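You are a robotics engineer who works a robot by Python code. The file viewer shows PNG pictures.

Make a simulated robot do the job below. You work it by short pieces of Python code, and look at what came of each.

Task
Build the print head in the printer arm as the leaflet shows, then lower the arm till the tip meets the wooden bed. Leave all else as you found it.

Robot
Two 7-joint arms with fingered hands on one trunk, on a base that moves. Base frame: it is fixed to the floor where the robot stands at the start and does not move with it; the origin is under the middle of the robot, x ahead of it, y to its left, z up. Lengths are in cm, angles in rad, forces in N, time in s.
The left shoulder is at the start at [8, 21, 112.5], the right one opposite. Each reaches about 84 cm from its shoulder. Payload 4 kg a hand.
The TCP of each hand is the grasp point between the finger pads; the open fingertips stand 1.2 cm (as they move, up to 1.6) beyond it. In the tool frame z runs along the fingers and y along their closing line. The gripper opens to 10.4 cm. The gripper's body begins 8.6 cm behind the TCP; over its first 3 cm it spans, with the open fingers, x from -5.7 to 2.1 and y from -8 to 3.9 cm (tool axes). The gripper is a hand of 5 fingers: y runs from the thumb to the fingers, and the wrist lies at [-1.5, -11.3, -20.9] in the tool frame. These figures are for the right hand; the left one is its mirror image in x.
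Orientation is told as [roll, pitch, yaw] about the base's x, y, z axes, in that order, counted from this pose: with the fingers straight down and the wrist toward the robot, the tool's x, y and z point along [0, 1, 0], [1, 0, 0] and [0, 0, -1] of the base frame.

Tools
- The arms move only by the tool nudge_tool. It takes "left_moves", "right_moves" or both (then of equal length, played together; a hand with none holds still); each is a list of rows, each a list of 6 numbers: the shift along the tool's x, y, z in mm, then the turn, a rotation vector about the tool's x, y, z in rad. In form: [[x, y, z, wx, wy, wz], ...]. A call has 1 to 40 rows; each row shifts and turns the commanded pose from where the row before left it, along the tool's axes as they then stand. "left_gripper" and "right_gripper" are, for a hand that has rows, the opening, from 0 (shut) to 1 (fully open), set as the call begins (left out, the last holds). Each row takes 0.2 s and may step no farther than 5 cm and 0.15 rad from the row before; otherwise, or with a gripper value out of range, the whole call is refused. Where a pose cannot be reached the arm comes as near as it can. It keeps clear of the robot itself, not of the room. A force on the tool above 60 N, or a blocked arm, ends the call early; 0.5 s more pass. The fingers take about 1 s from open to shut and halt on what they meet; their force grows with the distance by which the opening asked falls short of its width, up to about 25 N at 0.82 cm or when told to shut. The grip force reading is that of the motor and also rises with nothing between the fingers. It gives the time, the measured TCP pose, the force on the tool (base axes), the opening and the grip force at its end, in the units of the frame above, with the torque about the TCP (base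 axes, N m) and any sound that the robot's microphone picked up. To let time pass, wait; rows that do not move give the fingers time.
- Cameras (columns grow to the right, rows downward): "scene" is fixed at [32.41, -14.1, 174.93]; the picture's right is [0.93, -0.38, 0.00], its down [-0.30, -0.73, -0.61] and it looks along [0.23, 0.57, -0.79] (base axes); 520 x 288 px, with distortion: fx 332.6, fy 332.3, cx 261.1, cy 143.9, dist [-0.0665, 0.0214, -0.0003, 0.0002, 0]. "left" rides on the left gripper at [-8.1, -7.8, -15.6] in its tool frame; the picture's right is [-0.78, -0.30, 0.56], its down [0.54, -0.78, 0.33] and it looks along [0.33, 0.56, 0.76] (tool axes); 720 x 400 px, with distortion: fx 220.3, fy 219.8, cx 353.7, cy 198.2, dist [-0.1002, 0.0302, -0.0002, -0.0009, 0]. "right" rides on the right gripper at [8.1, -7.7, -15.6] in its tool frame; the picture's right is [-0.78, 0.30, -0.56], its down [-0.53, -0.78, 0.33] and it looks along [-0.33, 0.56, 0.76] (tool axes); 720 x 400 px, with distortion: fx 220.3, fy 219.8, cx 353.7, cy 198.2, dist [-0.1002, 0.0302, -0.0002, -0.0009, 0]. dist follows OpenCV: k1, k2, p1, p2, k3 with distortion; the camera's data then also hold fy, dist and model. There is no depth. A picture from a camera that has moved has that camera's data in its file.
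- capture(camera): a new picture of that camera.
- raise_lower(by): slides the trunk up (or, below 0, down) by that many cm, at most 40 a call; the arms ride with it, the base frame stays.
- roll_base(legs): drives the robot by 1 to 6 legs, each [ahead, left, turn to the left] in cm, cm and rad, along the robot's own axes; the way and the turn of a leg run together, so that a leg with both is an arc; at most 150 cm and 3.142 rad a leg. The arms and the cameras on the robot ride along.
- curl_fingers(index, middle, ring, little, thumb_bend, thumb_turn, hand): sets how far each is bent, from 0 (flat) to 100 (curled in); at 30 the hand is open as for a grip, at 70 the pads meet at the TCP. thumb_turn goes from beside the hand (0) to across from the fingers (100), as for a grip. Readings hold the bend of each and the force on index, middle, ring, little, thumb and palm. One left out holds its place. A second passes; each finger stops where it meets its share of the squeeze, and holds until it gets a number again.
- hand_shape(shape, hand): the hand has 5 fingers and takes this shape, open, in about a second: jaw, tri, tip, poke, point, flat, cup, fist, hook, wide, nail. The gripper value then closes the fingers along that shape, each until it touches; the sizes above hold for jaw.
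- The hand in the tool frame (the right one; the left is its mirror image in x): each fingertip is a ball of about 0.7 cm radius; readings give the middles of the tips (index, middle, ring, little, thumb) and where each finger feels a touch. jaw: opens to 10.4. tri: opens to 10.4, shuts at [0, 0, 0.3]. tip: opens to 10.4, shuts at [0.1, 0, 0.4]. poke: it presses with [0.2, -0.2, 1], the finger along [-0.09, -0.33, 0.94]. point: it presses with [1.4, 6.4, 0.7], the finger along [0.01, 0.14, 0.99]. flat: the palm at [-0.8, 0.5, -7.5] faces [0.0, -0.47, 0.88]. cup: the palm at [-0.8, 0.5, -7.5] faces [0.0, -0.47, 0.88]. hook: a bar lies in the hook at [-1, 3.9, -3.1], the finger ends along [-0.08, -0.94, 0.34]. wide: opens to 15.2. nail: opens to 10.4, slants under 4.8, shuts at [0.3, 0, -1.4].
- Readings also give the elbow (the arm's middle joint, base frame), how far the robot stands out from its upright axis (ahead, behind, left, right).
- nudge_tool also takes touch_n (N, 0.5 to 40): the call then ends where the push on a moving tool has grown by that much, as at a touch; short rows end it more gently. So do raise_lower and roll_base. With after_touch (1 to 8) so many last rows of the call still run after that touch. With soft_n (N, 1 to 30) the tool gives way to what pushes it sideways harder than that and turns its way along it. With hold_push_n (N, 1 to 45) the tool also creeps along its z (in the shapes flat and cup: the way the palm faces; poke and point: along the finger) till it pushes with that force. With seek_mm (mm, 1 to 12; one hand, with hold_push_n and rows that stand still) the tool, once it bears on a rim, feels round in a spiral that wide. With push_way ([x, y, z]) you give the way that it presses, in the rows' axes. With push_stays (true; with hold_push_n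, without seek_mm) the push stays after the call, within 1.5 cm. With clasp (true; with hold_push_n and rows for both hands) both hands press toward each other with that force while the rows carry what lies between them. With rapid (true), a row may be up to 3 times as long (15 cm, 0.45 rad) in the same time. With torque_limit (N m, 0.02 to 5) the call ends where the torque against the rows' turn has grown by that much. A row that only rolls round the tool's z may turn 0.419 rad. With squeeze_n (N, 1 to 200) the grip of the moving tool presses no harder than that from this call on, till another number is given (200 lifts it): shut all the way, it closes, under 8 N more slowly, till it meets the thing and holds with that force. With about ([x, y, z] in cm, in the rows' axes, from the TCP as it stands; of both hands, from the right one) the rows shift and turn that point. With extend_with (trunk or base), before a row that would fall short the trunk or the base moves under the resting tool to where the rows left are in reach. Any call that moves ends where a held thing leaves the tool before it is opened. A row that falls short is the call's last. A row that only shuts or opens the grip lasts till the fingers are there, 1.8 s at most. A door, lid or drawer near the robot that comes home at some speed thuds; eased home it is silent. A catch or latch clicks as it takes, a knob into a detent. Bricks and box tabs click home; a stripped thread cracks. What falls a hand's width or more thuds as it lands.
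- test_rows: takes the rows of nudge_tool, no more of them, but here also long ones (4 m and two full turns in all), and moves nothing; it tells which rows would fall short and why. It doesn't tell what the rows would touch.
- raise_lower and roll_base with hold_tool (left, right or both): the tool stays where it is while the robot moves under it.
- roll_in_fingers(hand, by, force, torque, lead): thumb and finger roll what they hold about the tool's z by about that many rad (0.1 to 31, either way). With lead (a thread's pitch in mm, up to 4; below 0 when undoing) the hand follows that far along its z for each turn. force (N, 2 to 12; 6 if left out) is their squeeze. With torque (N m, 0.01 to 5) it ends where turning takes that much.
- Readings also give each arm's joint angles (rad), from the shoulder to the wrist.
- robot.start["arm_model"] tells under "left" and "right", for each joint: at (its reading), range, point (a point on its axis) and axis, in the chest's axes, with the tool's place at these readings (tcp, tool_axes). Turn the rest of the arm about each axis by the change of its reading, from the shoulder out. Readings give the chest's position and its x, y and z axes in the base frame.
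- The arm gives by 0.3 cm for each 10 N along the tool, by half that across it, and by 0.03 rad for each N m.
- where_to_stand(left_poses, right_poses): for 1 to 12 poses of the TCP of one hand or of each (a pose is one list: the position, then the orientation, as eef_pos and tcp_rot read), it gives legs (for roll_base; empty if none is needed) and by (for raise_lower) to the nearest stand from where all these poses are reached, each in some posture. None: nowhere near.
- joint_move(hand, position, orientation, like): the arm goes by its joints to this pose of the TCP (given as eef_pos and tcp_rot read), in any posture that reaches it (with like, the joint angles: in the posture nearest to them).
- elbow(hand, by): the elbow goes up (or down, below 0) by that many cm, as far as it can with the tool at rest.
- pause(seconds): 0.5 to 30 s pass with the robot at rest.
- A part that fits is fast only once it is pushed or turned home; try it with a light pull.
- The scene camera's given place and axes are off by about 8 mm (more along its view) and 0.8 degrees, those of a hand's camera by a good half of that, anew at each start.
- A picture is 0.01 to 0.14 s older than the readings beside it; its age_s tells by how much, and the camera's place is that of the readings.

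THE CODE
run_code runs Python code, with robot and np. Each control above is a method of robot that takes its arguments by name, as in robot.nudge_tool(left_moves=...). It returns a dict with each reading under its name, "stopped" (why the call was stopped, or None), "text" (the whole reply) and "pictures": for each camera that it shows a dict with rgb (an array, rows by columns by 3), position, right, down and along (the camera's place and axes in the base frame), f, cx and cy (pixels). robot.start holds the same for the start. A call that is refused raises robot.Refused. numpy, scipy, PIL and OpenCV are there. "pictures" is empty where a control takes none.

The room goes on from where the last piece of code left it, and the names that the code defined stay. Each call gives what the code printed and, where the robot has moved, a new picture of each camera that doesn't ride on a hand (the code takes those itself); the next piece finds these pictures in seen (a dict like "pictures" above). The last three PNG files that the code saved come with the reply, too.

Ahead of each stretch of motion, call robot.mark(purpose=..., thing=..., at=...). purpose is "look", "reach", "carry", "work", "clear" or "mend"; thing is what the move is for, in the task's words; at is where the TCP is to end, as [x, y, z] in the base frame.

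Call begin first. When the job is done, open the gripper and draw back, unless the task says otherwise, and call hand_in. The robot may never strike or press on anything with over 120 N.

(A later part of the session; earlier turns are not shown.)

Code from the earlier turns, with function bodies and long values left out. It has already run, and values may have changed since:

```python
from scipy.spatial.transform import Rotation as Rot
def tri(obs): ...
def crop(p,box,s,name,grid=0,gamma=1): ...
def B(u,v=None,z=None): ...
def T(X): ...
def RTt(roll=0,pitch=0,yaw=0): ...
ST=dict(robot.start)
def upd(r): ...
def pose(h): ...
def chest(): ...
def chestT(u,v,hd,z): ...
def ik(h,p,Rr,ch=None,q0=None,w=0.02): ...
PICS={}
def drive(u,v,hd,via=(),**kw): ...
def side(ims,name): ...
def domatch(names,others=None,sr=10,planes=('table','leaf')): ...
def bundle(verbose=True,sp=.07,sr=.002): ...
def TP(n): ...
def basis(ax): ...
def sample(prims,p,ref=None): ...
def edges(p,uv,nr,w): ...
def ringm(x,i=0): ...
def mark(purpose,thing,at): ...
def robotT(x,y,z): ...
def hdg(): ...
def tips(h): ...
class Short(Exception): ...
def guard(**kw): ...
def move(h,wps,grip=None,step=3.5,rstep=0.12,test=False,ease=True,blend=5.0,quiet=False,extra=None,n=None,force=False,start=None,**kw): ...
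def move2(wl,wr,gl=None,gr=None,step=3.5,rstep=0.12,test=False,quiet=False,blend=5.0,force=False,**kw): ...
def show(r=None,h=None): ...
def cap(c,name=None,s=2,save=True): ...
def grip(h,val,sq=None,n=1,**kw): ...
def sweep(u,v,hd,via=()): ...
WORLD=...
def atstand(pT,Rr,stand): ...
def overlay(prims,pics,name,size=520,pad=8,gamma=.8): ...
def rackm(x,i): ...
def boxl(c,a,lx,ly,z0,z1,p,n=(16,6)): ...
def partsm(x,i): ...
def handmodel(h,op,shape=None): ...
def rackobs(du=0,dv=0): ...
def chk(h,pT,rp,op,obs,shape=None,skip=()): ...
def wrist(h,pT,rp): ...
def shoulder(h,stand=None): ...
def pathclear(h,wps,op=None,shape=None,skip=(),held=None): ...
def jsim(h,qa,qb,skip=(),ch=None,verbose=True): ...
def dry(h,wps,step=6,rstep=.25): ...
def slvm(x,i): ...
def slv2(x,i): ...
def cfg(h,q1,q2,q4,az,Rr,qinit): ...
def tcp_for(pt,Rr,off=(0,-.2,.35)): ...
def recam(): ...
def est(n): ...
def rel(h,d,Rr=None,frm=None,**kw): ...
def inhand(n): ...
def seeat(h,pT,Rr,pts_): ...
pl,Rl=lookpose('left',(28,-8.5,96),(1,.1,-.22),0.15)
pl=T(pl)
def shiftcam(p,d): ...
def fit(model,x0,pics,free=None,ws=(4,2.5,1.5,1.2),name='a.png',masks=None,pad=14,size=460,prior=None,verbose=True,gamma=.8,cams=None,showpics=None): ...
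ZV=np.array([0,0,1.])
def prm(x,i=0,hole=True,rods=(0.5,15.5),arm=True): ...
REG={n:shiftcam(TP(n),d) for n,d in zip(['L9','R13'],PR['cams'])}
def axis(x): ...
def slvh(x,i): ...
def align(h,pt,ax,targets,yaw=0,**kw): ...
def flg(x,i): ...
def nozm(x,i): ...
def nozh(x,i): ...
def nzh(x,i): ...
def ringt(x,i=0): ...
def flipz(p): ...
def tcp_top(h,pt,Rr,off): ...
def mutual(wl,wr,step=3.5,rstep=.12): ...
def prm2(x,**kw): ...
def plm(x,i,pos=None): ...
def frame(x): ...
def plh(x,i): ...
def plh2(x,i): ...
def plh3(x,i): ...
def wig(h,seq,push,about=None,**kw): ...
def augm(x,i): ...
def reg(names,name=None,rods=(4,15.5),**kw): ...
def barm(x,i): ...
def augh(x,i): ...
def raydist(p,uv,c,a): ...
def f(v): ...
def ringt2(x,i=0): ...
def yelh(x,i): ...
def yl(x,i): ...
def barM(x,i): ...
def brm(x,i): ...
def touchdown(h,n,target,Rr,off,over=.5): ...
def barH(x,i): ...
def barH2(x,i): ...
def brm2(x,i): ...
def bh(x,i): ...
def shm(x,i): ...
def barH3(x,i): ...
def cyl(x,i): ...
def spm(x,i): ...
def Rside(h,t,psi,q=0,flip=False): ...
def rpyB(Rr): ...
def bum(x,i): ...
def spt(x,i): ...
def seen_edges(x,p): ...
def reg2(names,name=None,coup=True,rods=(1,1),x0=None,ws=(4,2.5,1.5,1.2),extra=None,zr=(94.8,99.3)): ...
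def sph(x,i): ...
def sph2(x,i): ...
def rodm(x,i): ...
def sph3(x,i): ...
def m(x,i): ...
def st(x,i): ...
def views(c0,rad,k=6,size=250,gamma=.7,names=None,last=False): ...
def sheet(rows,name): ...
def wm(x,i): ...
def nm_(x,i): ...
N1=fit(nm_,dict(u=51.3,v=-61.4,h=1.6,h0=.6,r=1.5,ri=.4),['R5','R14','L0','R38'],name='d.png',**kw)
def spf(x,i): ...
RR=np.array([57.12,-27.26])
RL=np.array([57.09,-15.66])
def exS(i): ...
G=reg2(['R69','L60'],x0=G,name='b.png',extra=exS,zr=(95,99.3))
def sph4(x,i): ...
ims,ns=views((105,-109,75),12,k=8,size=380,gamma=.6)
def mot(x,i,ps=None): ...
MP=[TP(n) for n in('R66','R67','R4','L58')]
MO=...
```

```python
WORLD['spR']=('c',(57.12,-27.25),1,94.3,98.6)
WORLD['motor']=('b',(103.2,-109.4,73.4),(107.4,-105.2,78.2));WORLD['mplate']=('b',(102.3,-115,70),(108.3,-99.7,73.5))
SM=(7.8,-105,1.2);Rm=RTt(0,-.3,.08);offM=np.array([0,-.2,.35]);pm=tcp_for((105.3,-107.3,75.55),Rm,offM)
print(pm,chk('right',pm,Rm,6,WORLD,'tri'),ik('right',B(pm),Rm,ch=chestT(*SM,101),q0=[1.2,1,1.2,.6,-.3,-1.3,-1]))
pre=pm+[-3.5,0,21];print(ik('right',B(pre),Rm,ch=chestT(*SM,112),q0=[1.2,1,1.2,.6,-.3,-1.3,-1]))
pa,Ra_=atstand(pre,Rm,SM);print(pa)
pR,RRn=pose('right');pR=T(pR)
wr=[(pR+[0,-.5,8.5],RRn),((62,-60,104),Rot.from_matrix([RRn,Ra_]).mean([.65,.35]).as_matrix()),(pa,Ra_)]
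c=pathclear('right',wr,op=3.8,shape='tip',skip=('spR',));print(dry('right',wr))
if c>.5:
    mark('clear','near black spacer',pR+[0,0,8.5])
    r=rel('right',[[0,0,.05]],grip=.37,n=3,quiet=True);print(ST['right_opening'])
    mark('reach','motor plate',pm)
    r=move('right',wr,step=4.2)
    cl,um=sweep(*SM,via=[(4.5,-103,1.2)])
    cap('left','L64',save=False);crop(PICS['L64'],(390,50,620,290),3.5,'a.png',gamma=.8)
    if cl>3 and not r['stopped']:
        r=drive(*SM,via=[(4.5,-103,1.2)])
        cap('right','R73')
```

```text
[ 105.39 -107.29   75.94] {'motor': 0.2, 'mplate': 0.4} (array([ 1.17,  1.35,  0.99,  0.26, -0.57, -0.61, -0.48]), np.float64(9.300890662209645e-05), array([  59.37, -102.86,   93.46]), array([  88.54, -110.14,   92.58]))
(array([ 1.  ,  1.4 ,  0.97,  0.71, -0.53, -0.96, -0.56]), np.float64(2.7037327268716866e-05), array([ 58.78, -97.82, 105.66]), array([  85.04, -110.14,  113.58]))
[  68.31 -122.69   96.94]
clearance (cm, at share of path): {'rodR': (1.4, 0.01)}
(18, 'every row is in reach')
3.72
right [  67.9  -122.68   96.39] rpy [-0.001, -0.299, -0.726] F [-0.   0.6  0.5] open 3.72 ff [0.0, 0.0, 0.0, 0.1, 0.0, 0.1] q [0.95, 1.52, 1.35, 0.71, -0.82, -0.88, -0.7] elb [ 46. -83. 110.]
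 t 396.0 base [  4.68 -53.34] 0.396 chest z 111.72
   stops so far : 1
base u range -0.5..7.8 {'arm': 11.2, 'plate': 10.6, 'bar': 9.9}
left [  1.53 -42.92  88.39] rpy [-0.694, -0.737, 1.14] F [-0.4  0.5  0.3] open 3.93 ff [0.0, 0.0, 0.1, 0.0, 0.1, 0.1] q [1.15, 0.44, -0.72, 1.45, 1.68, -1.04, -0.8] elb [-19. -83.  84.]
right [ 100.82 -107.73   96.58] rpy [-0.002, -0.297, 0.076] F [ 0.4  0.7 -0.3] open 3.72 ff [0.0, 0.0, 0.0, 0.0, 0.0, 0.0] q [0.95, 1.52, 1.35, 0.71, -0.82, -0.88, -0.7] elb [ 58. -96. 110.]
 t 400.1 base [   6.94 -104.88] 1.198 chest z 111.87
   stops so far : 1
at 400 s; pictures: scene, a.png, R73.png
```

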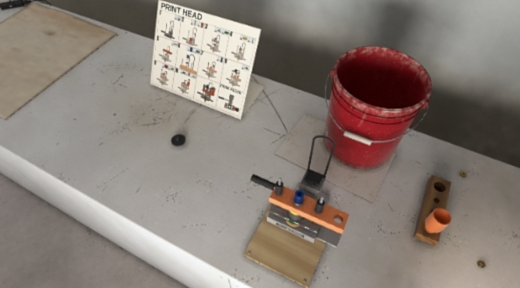

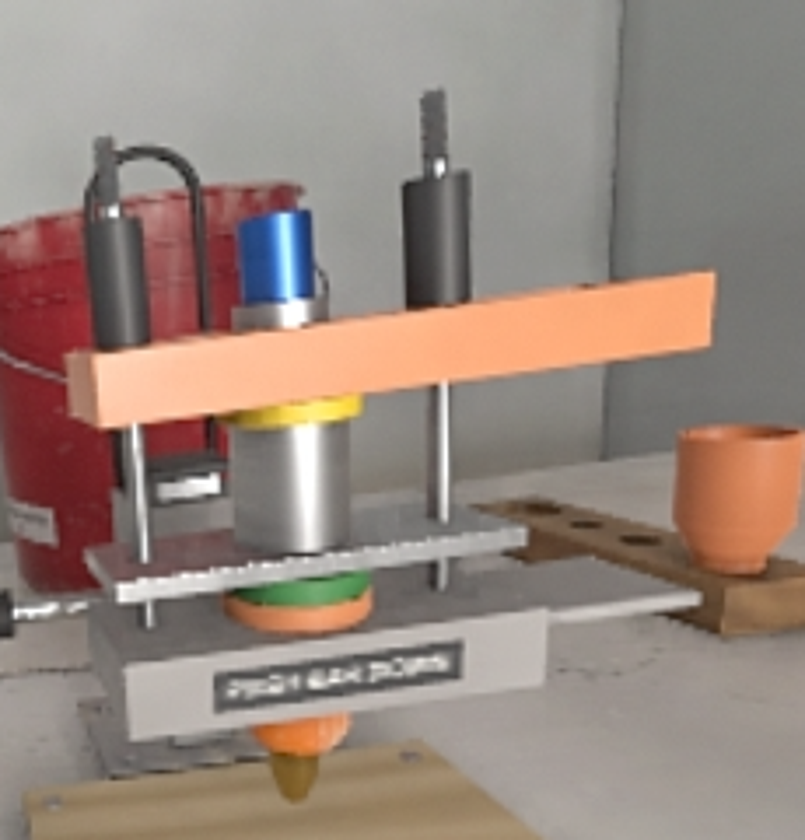

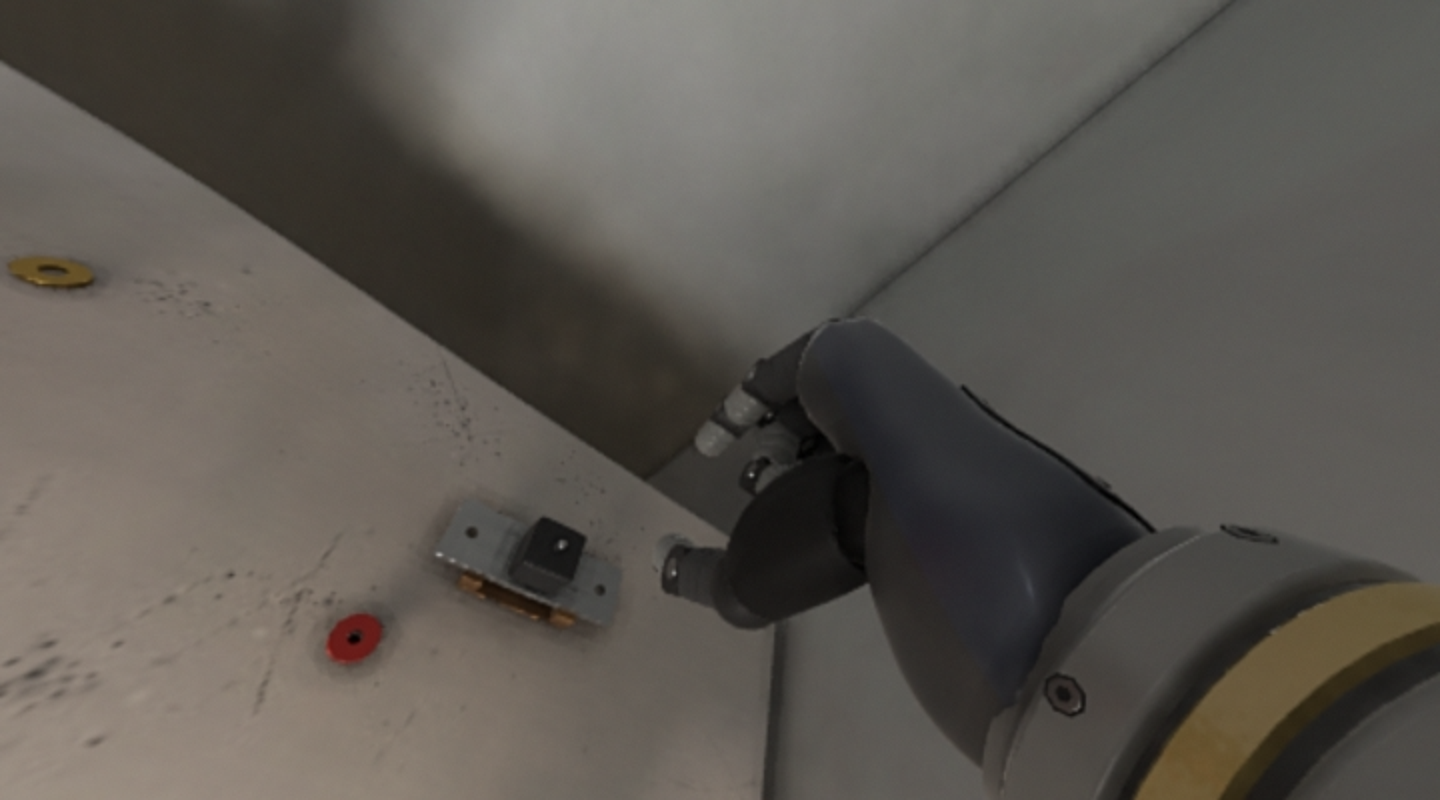

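```python
MP=[TP(n) for n in('R73','R66','R67','R4')]
MO=fit(mot,MO,MP,ws=(4,2.5,1.5,1.2),cams=(.1,.003),name='a.png',size=700,gamma=.6,prior=dict(a=.1,m=.3,w=.3,l=.3,t=.2),showpics=[0,1])
MO1=fit(mot,MO,MP[:1],free=['u','v','a'],ws=(2,1.5,1.2),name='b.png',size=300)
N2=fit(nm_,dict(N1,u=96.5,v=-99),['R73'],free=['u','v'],ws=(6,3,1.5,1.2),name='b.png',size=400)
c_,Cm=chest();print(T(c_+Cm@[7.8,-21.2,0]))
for pit in(-.3,-.33,-.36,-.4):
    Rm=RTt(0,pit,MO['a']);pm=tcp_for((MO1['u'],MO1['v'],75.6),Rm,offM);k=ik('right',B(pm),Rm,ch=(c_-[0,0,14],Cm));print(pit,k[0],round(k[1],2),k[2],np.linalg.norm(k[3]-T(c_-[0,0,14]+Cm@[7.8,-21.2,0])))
```

```text
u 105.71±0.11, v -107.46±0.08, a 0.090±0.003, m 1.94±0.01, z1 73.45±0.09, z2 77.09±0.09, w 2.46±0.02, l 7.46±0.03, t 0.85±0.03 | med 0.23 px
  cam offsets [[0.01, -0.01, -0.04, -0.37, -0.73, -0.69], [-0.02, -0.01, 0.02, -0.67, -0.56, -0.97], [-0.0, -0.01, 0.02, -1.88, -1.28, 0.03], [0.01, 0.03, 0.0, -0.0, -0.51, 2.12]]
u 105.68±0.01, v -107.43±0.01, a 0.091±0.002 | med 0.22 px
u 96.30±0.02, v -99.39±0.01 | med 0.29 px
[  29.49 -105.1   111.83]
-0.3 [ 1.27  1.48  1.24  0.04 -0.94 -0.58 -0.37] 0.02 [  59.35 -105.23   94.35] 59.889716197475906
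-0.33 [ 1.21  1.46  1.3   0.16 -0.88 -0.57 -0.49] 0.0 [  59.23 -103.52   93.75] 59.46979149626819
-0.36 [ 1.17  1.44  1.34  0.25 -0.83 -0.57 -0.59] 0.0 [  59.09 -102.3    93.35] 59.046406327459245
-0.4 [ 1.13  1.42  1.39  0.33 -0.75 -0.55 -0.71] 0.0 [  58.88 -101.08   92.94] 58.51812556878477
at 400 s; pictures: a.png, b.png
```

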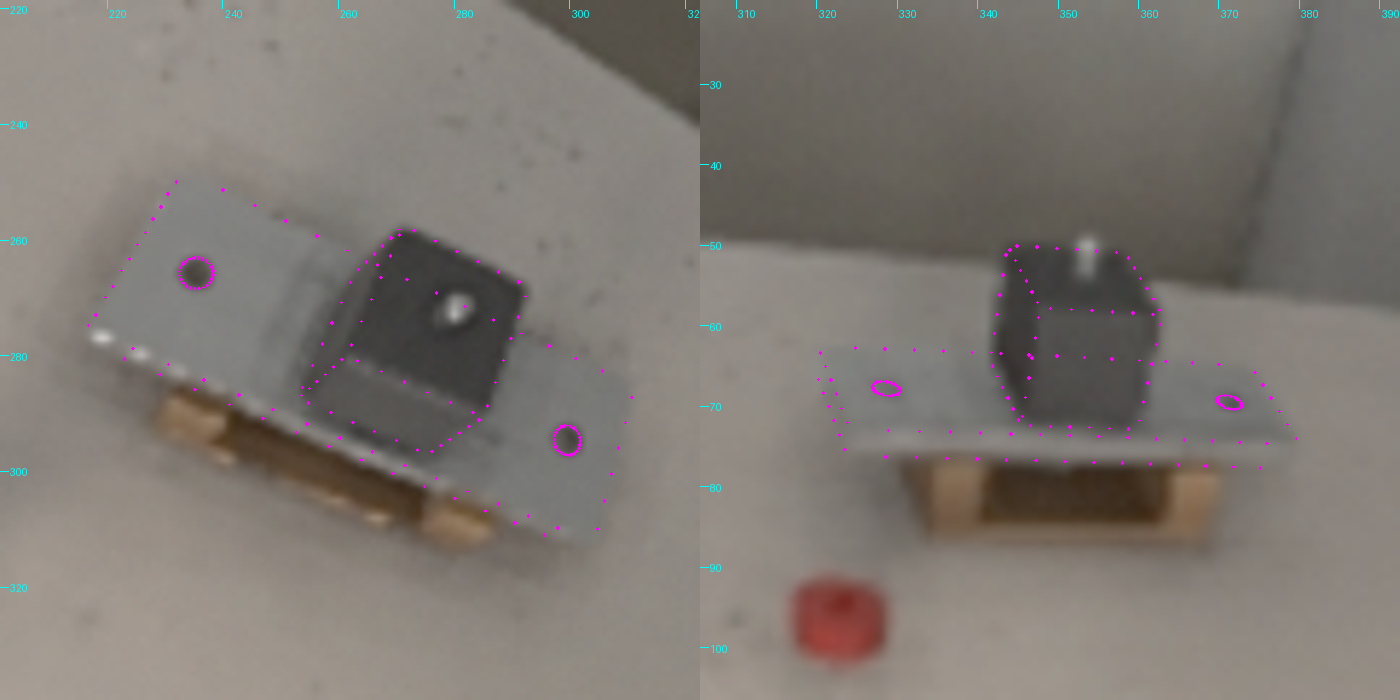

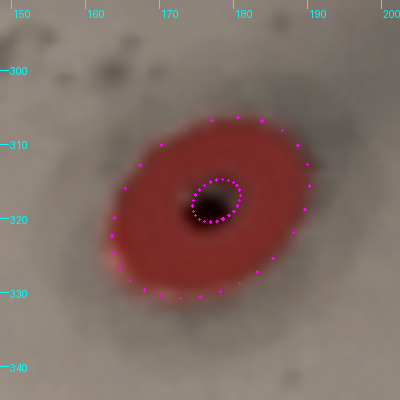

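```python
WORLD['motor']=('b',(103.6,-109.55,73.4),(107.8,-105.35,77.1));WORLD['mplate']=('b',(102.9,-115,70),(108.5,-99.8,73.45));WORLD['nut2']=('c',(96.3,-99.4),1.4,70,71.7)
r=drive(7.8,-105.5,1.2)
assert not r['stopped']
r=upd(robot.hand_shape(shape='tri',hand='right'))
Rm=RTt(0,-.29,.09);pm=tcp_for((105.7,-107.45,75.55),Rm,offM)
c_,Cm=chest();k=ik('right',B(pm),Rm,ch=(c_-[0,0,15],Cm));print(k)
wps=[((pm[0]-.3,pm[1],95.5),Rm)];print(dry('right',wps))
r=move('right',wps,grip=.58)
r=upd(robot.raise_lower(by=-15));show(r,'right')
cap('right','R74',save=False);MP=[TP('R74')]
MO2=fit(mot,MO,MP,free=['u','v','a'],ws=(4,2,1.5,1.2),masks='hand',name='a.png',size=800,gamma=.6)
print(est('R74')[0],tips('right')[[0,1,4]])
```

```text
left [  2.26 -43.38  88.51] rpy [-0.692, -0.737, 1.142] F [-0.1  0.3 -0.3] open 3.93 ff [0.0, 0.0, 0.0, 0.1, 0.0, 0.0] q [1.15, 0.44, -0.72, 1.45, 1.68, -1.04, -0.8] elb [-18. -83.  84.]
right [ 101.78 -108.04   96.54] rpy [0.0, -0.296, 0.078] F [-0.5  0.   0. ] open 3.72 ff [0.0, 0.1, 0.1, 0.0, 0.0, 0.0] q [0.95, 1.52, 1.35, 0.71, -0.82, -0.88, -0.7] elb [ 59. -96. 110.]
 t 401.4 base [   7.95 -105.09] 1.197 chest z 111.76
   stops so far : 1
(array([ 1.17,  1.47,  1.29,  0.23, -0.9 , -0.65, -0.47]), np.float64(7.849880296773228e-05), array([  60.04, -102.86,   93.19]), array([  89.14, -110.45,   92.74]))
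(1, 'every row is in reach')
right [ 105.5  -107.67   95.59] rpy [-0.004, -0.289, 0.085] F [-0.4  0.6  0.4] open 6.45 ff [0.0, 0.0, 0.1, 0.0, 0.0, 0.1] q [1.15, 1.54, 1.28, 0.28, -0.92, -0.74, -0.46] elb [  60. -102.  111.]
 t 403.1 base [   7.96 -105.09] 1.197 chest z 111.76
   stops so far : 1
right [ 105.6  -107.52   80.63] rpy [-0.002, -0.291, 0.085] F [-0.5 -1.2  0. ] open 5.95 ff [0.0, 0.0, 0.0, 0.0, 0.0, 0.1] q [1.15, 1.55, 1.3, 0.28, -0.94, -0.74, -0.46] elb [  60. -102.   96.]
 t 405.5 base [   7.96 -105.09] 1.197 chest z 96.79
   stops so far : 1
u 105.75±0.01, v -107.51±0.01, a 0.092±0.003 | med 0.22 px
[ 105.66 -107.52   80.61] [[ 109.22 -106.24   81.35]
 [ 109.29 -108.07   81.32]
 [ 101.97 -107.82   79.22]]
at 406 s; pictures: scene, a.png
```

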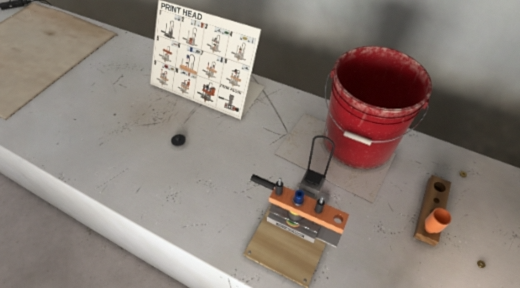

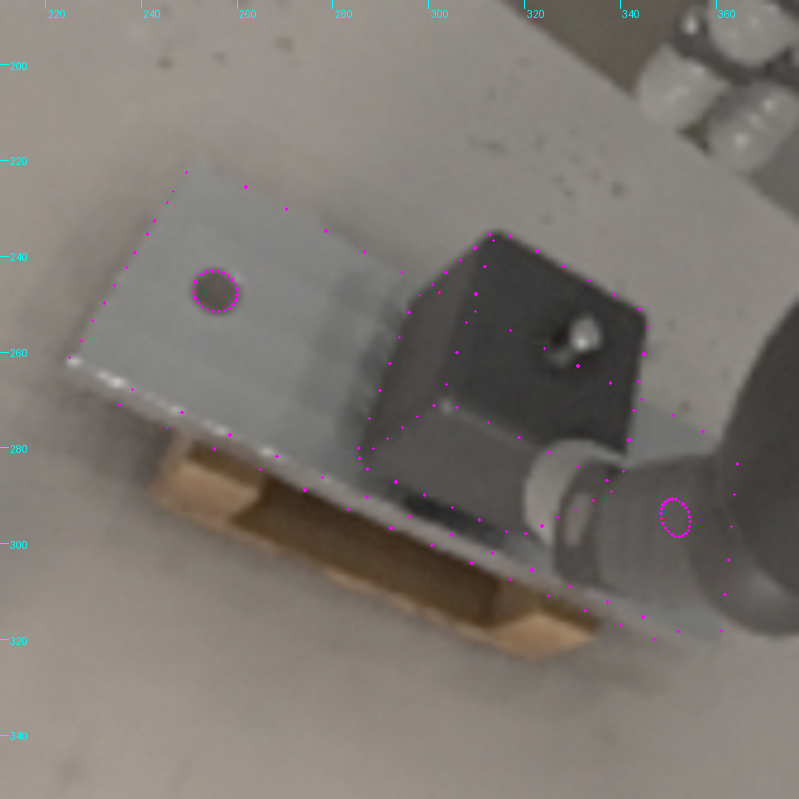

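```python
r=rel('right',[.13,-.03,-4.68],step=1.0,touch_n=3)
if not r['stopped']:
    r=grip('right',0,sq=16,n=2)
cap('right','R75',save=False);MP=[TP('R75')]
MO3=fit(mot,MO2,MP,free=['u','v','a'],ws=(3,2,1.5,1.2),masks='hand',name='a.png',size=800,gamma=.6)
print(est('R75')[0],tips('right')[[0,1,4]])
```

```text
right [ 105.71 -107.61   75.89] rpy [-0.002, -0.291, 0.085] F [0.3 0.1 0.3] open 5.95 ff [0.0, 0.1, 0.0, 0.0, 0.0, 0.0] q [1.17, 1.47, 1.3, 0.24, -0.9, -0.65, -0.48] elb [  60. -103.   93.]
 t 408.0 base [   7.96 -105.09] 1.197 chest z 96.78
   stops so far : 1
right [ 105.57 -107.67   75.97] rpy [-0.003, -0.288, 0.087] F [-0.1  0.8 -0.6] open 3.77 ff [7.3, 6.4, 0.0, 0.0, 14.4, 0.0] q [1.17, 1.47, 1.3, 0.24, -0.91, -0.65, -0.48] elb [  60. -103.   93.]
 t 409.5 base [   7.96 -105.09] 1.197 chest z 96.78
   left_mean force : [0.06, 0.11, 0.07]
   right_mean force : [-0.07, -0.1, -0.04]
   right_touch : [[0.92, 2.16, 0.27], [-0.93, 2.06, 0.23], None, None, [0.0, -2.39, 0.47]]
   stops so far : 1
   tips [[0.86, 2.51, 0.41], [-0.88, 2.69, 0.44], [-2.46, -0.74, -5.86], [-3.62, -0.75, -6.45], [-0.02, -2.83, 0.31]]
u 105.57±0.02, v -107.59±0.01, a 0.104±0.004 | med 0.21 px
[ 105.59 -107.63   75.86] [[ 108.01 -106.59   76.29]
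 [ 108.34 -108.31   76.31]
 [ 102.95 -107.92   74.87]]
at 410 s; pictures: scene, a.png
```

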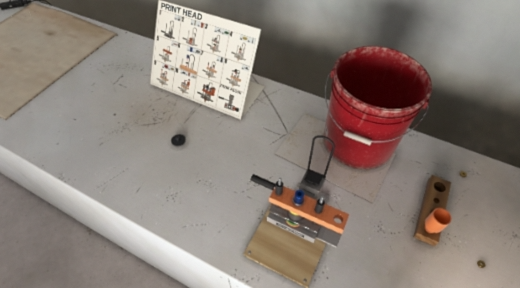

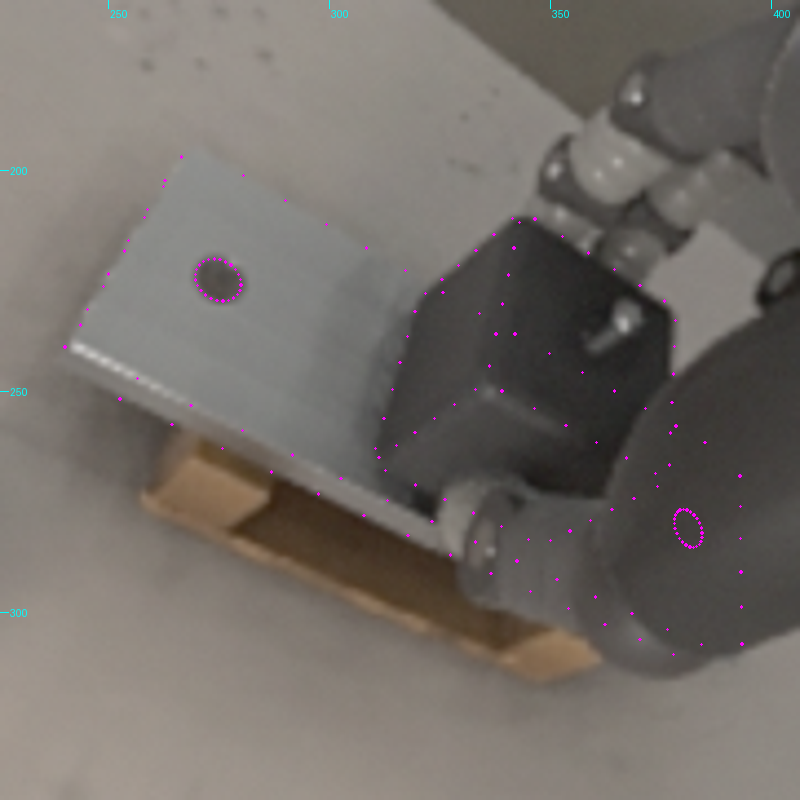

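```python
pe,Re=est('R75');offP=Re.T@(B(MO3['u'],MO3['v'],72.62)-B(pe));RP0=Re.copy();aP0=MO3['a'];print(offP)
mark('carry','motor plate',(57.2,-21.4,102))
r=upd(robot.raise_lower(by=15.3));show(r,'right')
cap('right','R76',save=False)
side([crop(PICS[n],(230,180,400,320),4.4,'/tmp/x.jpg',gamma=.6,grid=20) for n in('R75','R76')],'a.png')
SB=(7.8,-64,1.2);chB=chestT(*SB,112)
pl2=np.array(pl)+[-2,-4,.5]
print(ik('left',B(pl2),Rl,ch=chB))
RP=Rot.from_euler('z',-aP0).as_matrix()@RP0;pp=tcp_for((57.11,-21.45,98.6),RP,offP);print(pp,chk('right',pp,RP,4.5,WORLD,'tri'))
for dz in(0,8): print(ik('right',B(pp+[0,0,dz]),RP,ch=chB,q0=[-.3,1.5,1.2,1.7,-.9,-1.5,-.3]))
pa,Ra_=atstand(pp+[0,0,7.5],RP,SB);pb,Rb_=atstand(pl2,Rl,SB);print(pa,pb)
wr=[((85,-95,101),Rot.from_matrix([pose('right')[1],Ra_]).mean().as_matrix()),(pa,Ra_)];wl=[((25,-41,88.8),Rot.from_matrix([pose('left')[1],Rb_]).mean().as_matrix()),(pb,Rb_)]
move2(wl,wr,test=True);print(mutual(wl,wr))
```

```text
[ 0.04 -0.94  3.1 ]
right [ 105.76 -107.63   91.19] rpy [-0.004, -0.292, 0.087] F [ 0.3 -0.4 -2.8] open 3.55 ff [7.6, 6.8, 0.1, 0.0, 14.4, 0.1] q [1.17, 1.47, 1.3, 0.24, -0.9, -0.65, -0.48] elb [  60. -103.  109.]
 t 411.9 base [   7.96 -105.09] 1.197 chest z 112.18
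   right_touch : [[0.92, 2.0, 0.29], [-0.96, 2.05, 0.3], None, None, [0.0, -2.44, 0.44]]
   stops so far : 1
(array([-0.12,  1.09, -0.48,  0.31,  2.05, -1.13, -1.27]), np.float64(0.00019647149172131713), array([  2.69, -26.  ,  96.73]), array([21.08, -2.6 , 92.55]))
[ 57.12 -21.48 101.84] {'coup': 2.2}
(array([-0.58,  1.18,  0.72,  1.39, -1.53, -1.51,  0.62]), np.float64(4.2242585337350475e-05), array([ 23.35, -38.11,  99.21]), array([ 40.27, -22.62, 118.66]))
(array([-0.52,  1.37,  0.61,  1.3 , -1.57, -1.61,  0.53]), np.float64(4.063542262774234e-05), array([ 25.04, -35.82, 104.34]), array([ 40.27, -22.62, 126.66]))
[ 57.41 -62.73 109.34] [ 43.76 -51.38  89.11]
22 every row is in reach
left fingertips at the last pose, as now bent (base frame): [[67.8, -8.8, 90.8], [62.2, -10.7, 91.2], [60.7, -9.7, 90.7], [59.6, -9.1, 90.5], [65.8, -12.2, 87.2]]
right fingertips at the last pose, as now bent (base frame): [[85.7, -8.0, 109.8], [86.8, -9.4, 109.8], [84.2, -13.7, 115.6], [84.8, -14.7, 116.2], [82.3, -11.9, 108.4]]
hands apart min 19.8 at row 21 of 22
19.79120173129527
at 412 s; pictures: scene, a.png
```

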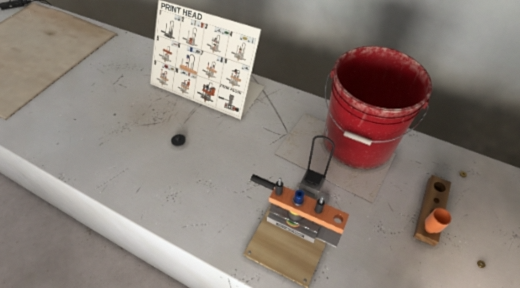

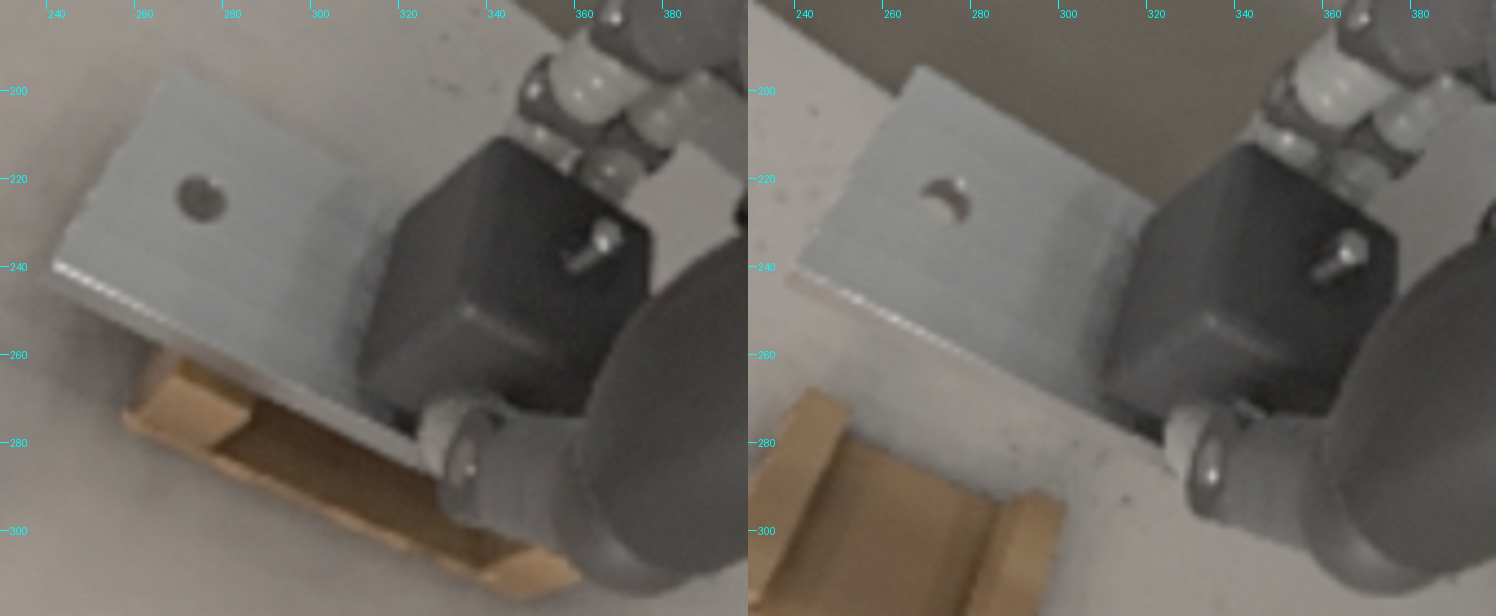

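```python
pl2=np.array(pl)+[-2.8,-4.8,.8];pb,Rb_=atstand(pl2,Rl,SB);wl[-1]=(pb,Rb_)
r=move2(wl,wr,step=3.5)
assert not r['stopped'] and ST['right_opening']>3
cl,um=sweep(*SB)
if cl>2:
    r=drive(*SB)
    cap('left','L65');cap('right','R77')
```

```text
left [ 42.8  -52.11  89.51] rpy [-0.693, -0.744, 0.334] F [-0.3  1.2  0.2] open 3.93 ff [0.1, 0.0, 0.1, 0.0, 0.0, 0.0] q [-0.06, 1.04, -0.63, 0.47, 2.14, -1.07, -1.22] elb [  0. -67.  96.]
right [ 57.29 -62.73 109.47] rpy [-0.006, -0.287, -0.02] F [ 0.7  0.1 -3.4] open 3.51 ff [7.0, 6.2, 0.0, 0.1, 13.7, 0.0] q [-0.64, 1.47, 0.85, 1.32, -1.78, -1.44, 0.53] elb [ 21. -78. 108.]
 t 417.2 base [   7.96 -105.09] 1.197 chest z 112.04
   right_touch : [[0.92, 1.83, 0.32], [-0.96, 1.97, 0.31], None, None, [0.03, -2.36, 0.41]]
   stops so far : 1
base u range 7.8..8.0 {'rodL': 8.1, 'rodR': 6.2, 'arm': 11.0, 'stack': 10.4, 'plate': 10.2, 'barrel': 8.8, 'shaft': 10.3, 'yel': 8.4, 'bar': 8.3, 'brg': 9.4, 'coup': 9.5, 'spL': 10.1, 'spR': 9.3}
left [ 42.5  -10.78  89.45] rpy [-0.697, -0.742, 0.343] F [-1.1 -0.8  0.1] open 3.93 ff [0.0, 0.0, 0.0, 0.1, 0.0, 0.0] q [-0.06, 1.04, -0.63, 0.47, 2.14, -1.07, -1.21] elb [ -0. -26.  96.]
right [ 57.04 -21.47 109.44] rpy [-0.007, -0.287, -0.012] F [ 0.   0.5 -3.2] open 3.51 ff [6.9, 6.3, 0.0, 0.1, 13.6, 0.0] q [-0.64, 1.47, 0.85, 1.32, -1.78, -1.44, 0.53] elb [ 20. -36. 108.]
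 t 420.5 base [  7.16 -64.66] 1.204 chest z 112.15
   right_touch : [[0.89, 1.9, 0.34], [-0.89, 1.95, 0.18], None, None, [0.01, -2.38, 0.37]]
   stops so far : 1
at 420 s; pictures: scene, L65.png, R77.png
```

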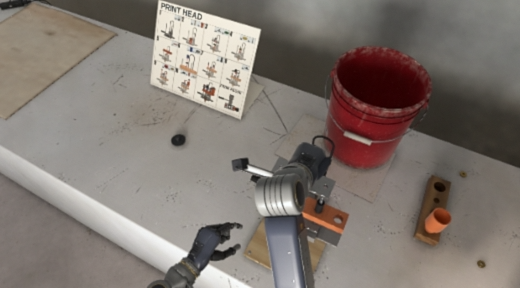

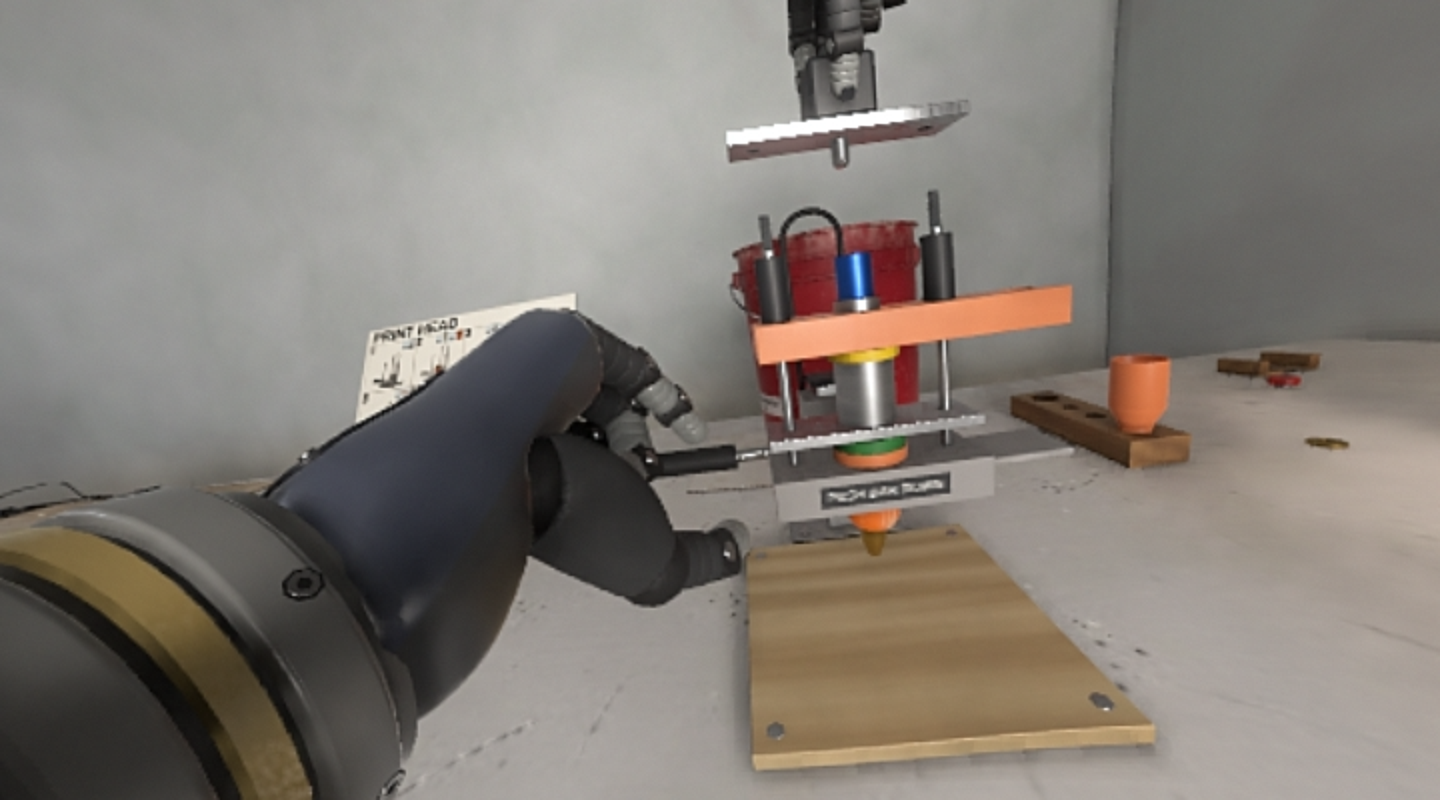

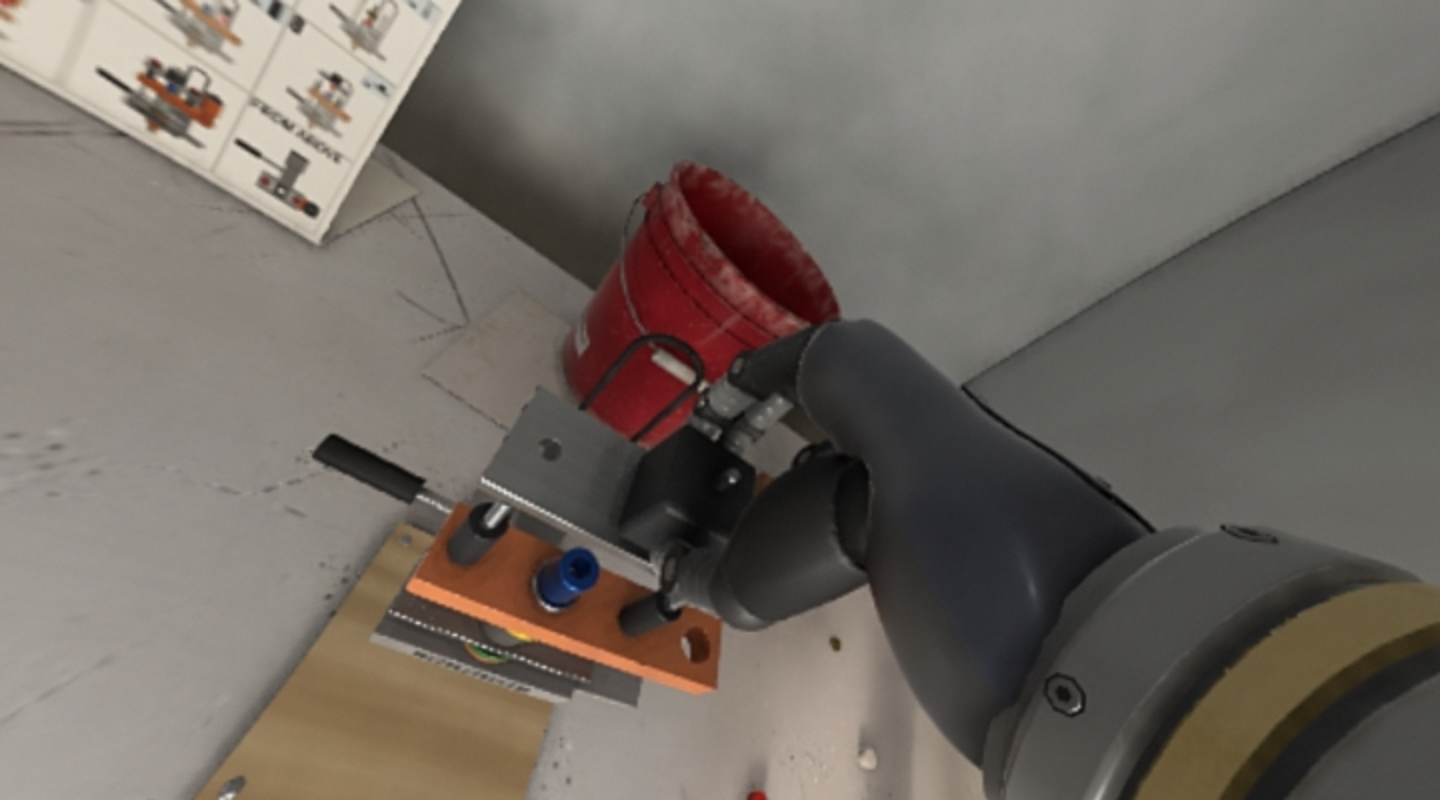

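```python
def exS(i): return [('side',np.r_[c,94.6],np.r_[c,98.3],1.0) for c in(RL,RR)]
G.update(ty=-.03,z=91.9)
G=reg2(['R77','L65'],x0=G,name='b.png',extra=exS,zr=(98.9,99.4))
def mph(x,i):
    f,e,z=frame(x);c=np.array([x['u'],x['v'],x['z']]);A=lambda a,b,k:c+a*x['w']*f+b*x['l']*e+k*x['t']*z;M=lambda a,b,k:c+a*x['m']*f+b*x['m']*e+(x['t']+k*x['h'])*z
    if i==0: return [('line',A(-1,-.1,0),A(-1,1,0)),('line',A(-1,1,1),A(1,1,1)),('line',A(1,.25,1),A(1,1,1)),('circ',c+5.8*e+x['t']*z,x['rh'],'full',z),
        ('line',M(1,1,0),M(1,1,1),6),('line',M(1,1,1),M(1,-1,1),6),('line',M(-1,1,0),M(1,1,0),6),('line',M(-1,1,0),M(-1,0,0),4)]
    return [('line',A(-1,-1,0),A(-1,1,0)),('line',A(-1,-1,1),A(-1,1,1)),('line',A(1,-1,0),A(1,1,0)),('line',A(-1,-1,0),A(1,-1,0),6),('line',A(-1,1,0),A(-1,1,1),3),('line',A(-1,-1,0),A(-1,-1,1),3),('line',A(1,1,0),A(1,1,1),3),
        ('circ',c+5.8*e,x['rh'],'full',z),('circ',c-5.8*e,x['rh'],'full',z),('side',c-.3*z,c-1.4*z,x['rs']),('line',M(-1,-1,0),M(-1,-1,1),6),('line',M(1,1,0),M(1,1,.6),6)]
pe,Re=est('R77');c=T(B(pe)+Re@offP);print(c)
x=dict(u=c[0],v=c[1],z=c[2],a=0,tx=-.03,ty=0,w=2.46,l=7.46,t=.83,m=1.94,h=3.64,rh=.45,rs=.5)
PH=fit(mph,x,[REG['R77'],REG['L65']],free=['u','v','z','a','tx','ty'],ws=(4,2.5,1.5,1.2),masks='hand',name='a.png',size=750,gamma=.7)
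PH2=fit(mph,PH,[REG['R77'],REG['L65']],ws=(1.5,1.2),masks='hand',name=None)
```

```text
u 57.08±0.02, v -21.43±0.02, z 91.82±0.03, a 0.008±0.002, tx 0.029±0.007, ty -0.003±0.002, cu 57.16±0.02, cv -21.40±0.01, cz 98.21±0.02 | med 0.21 px
  cam offsets [[0.03, -0.12, -0.11, 1.36, -0.61, -0.71], [0.03, 0.11, 0.1, 2.84, -1.8, 2.28]]
[ 57.02 -21.39 106.23]
u 56.96±0.02, v -21.38±0.01, z 106.45±0.01, a 0.007±0.004, tx -0.098±0.007, ty -0.003±0.002 | med 0.31 px
u 57.12±0.02, v -21.45±0.01, z 106.48±0.01, a -0.003±0.003, tx -0.079±0.009, ty -0.007±0.002, w 2.62±0.03, l 7.52±0.01, t 0.37±0.04, m 1.98±0.01, h 3.15±2.32, rh 0.45±0.01, rs 0.24±0.01 | med 0.22 px
at 420 s; pictures: b.png, a.png
```

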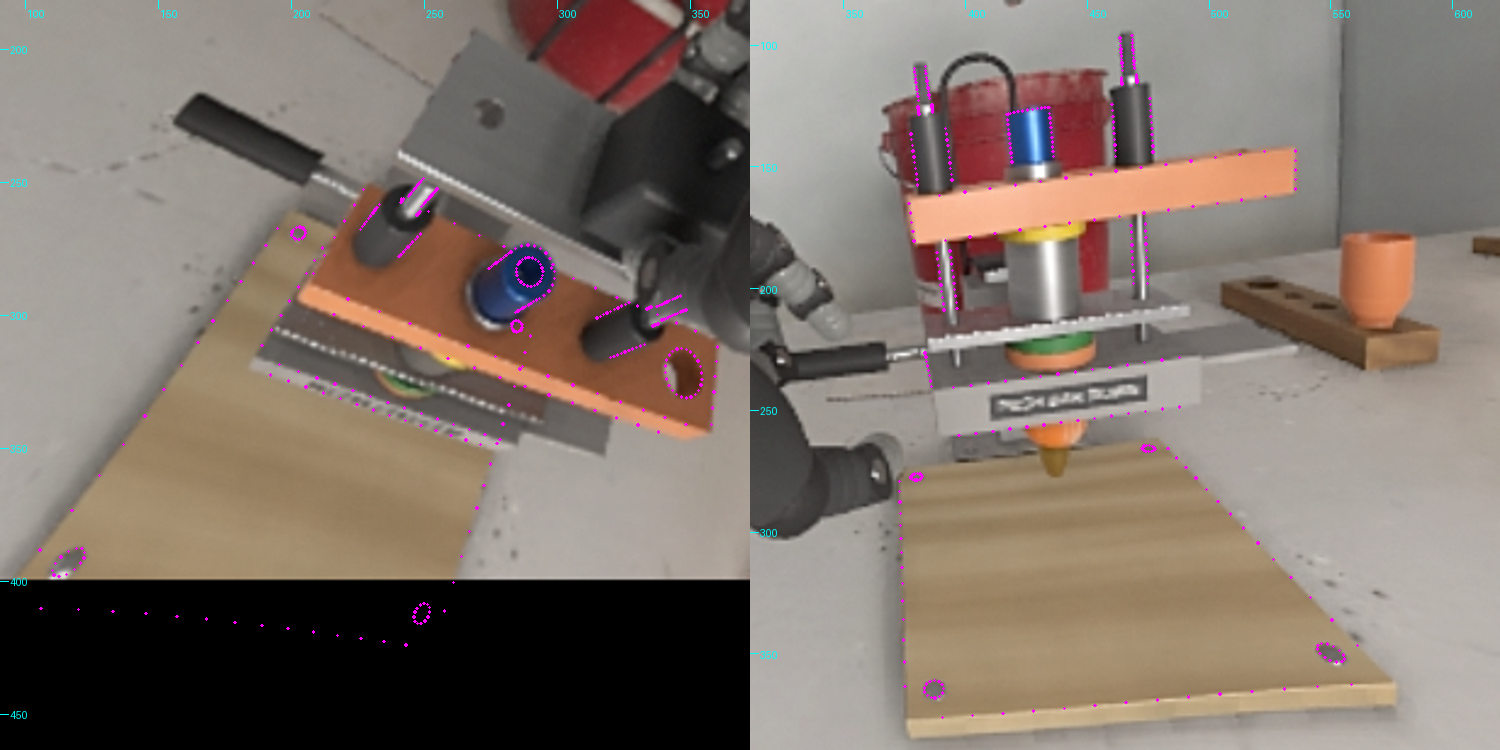

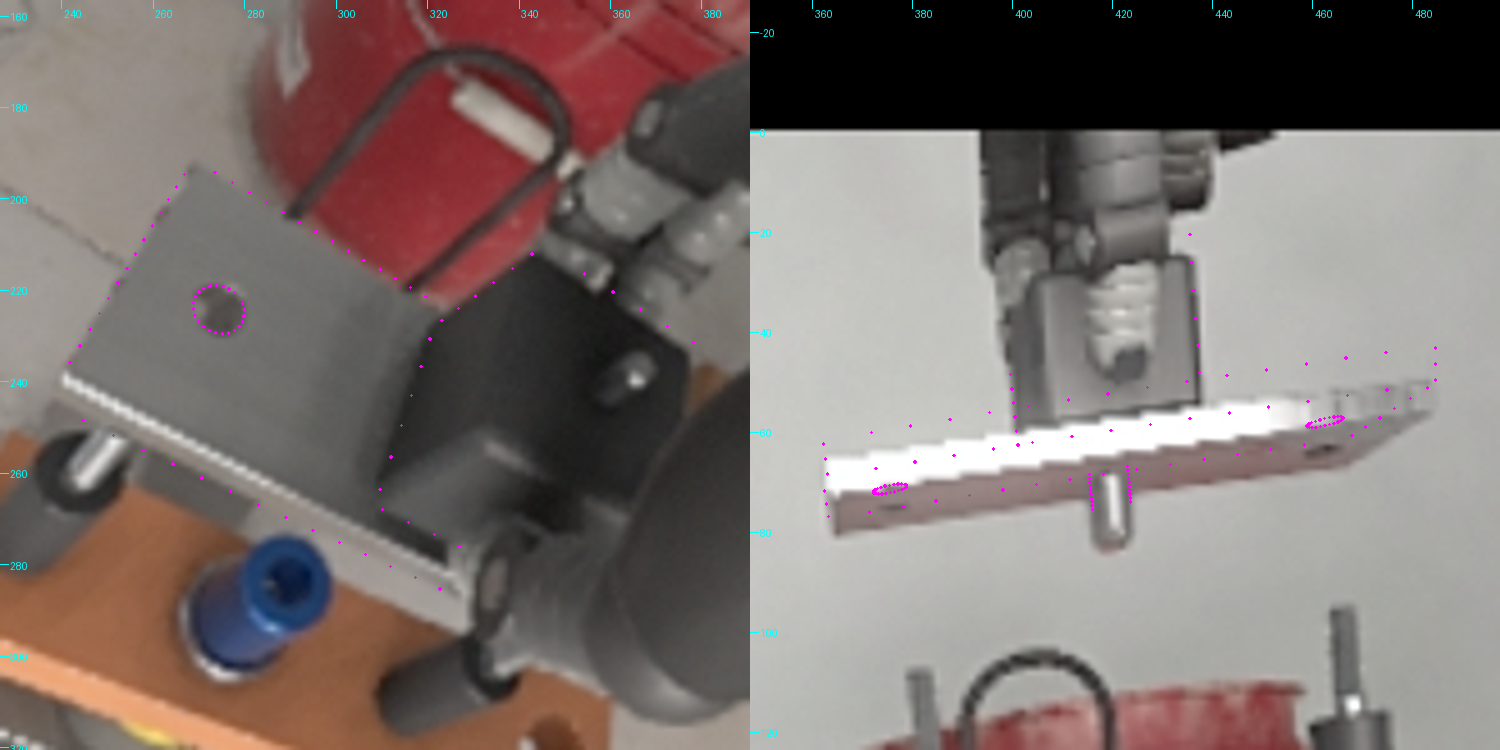

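```python
x.update(z=105.85,u=57.3,tx=-.06,w=2.5,l=7.5,t=.8,rs=.53)
PH=fit(mph,x,[REG['R77'],REG['L65']],free=['u','v','z','a','tx','ty'],ws=(2.5,1.5,1.2),masks='hand',name='a.png',size=750,gamma=.7)
PH2=fit(mph,PH,[REG['R77'],REG['L65']],ws=(1.5,1.2),masks='hand',name=None,prior=dict(h=.1,t=.05,w=.05))
```

```text
u 57.27±0.02, v -21.42±0.01, z 105.96±0.01, a 0.005±0.003, tx -0.087±0.004, ty -0.021±0.001 | med 0.21 px
u 57.25±0.02, v -21.42±0.01, z 105.95±0.01, a 0.005±0.003, tx -0.093±0.005, ty -0.021±0.001, w 2.47±0.02, l 7.50±0.01, t 0.84±0.02, m 1.96±0.01, h 3.64±0.08, rh 0.46±0.01, rs 0.55±0.01 | med 0.18 px
at 420 s; pictures: a.png
```

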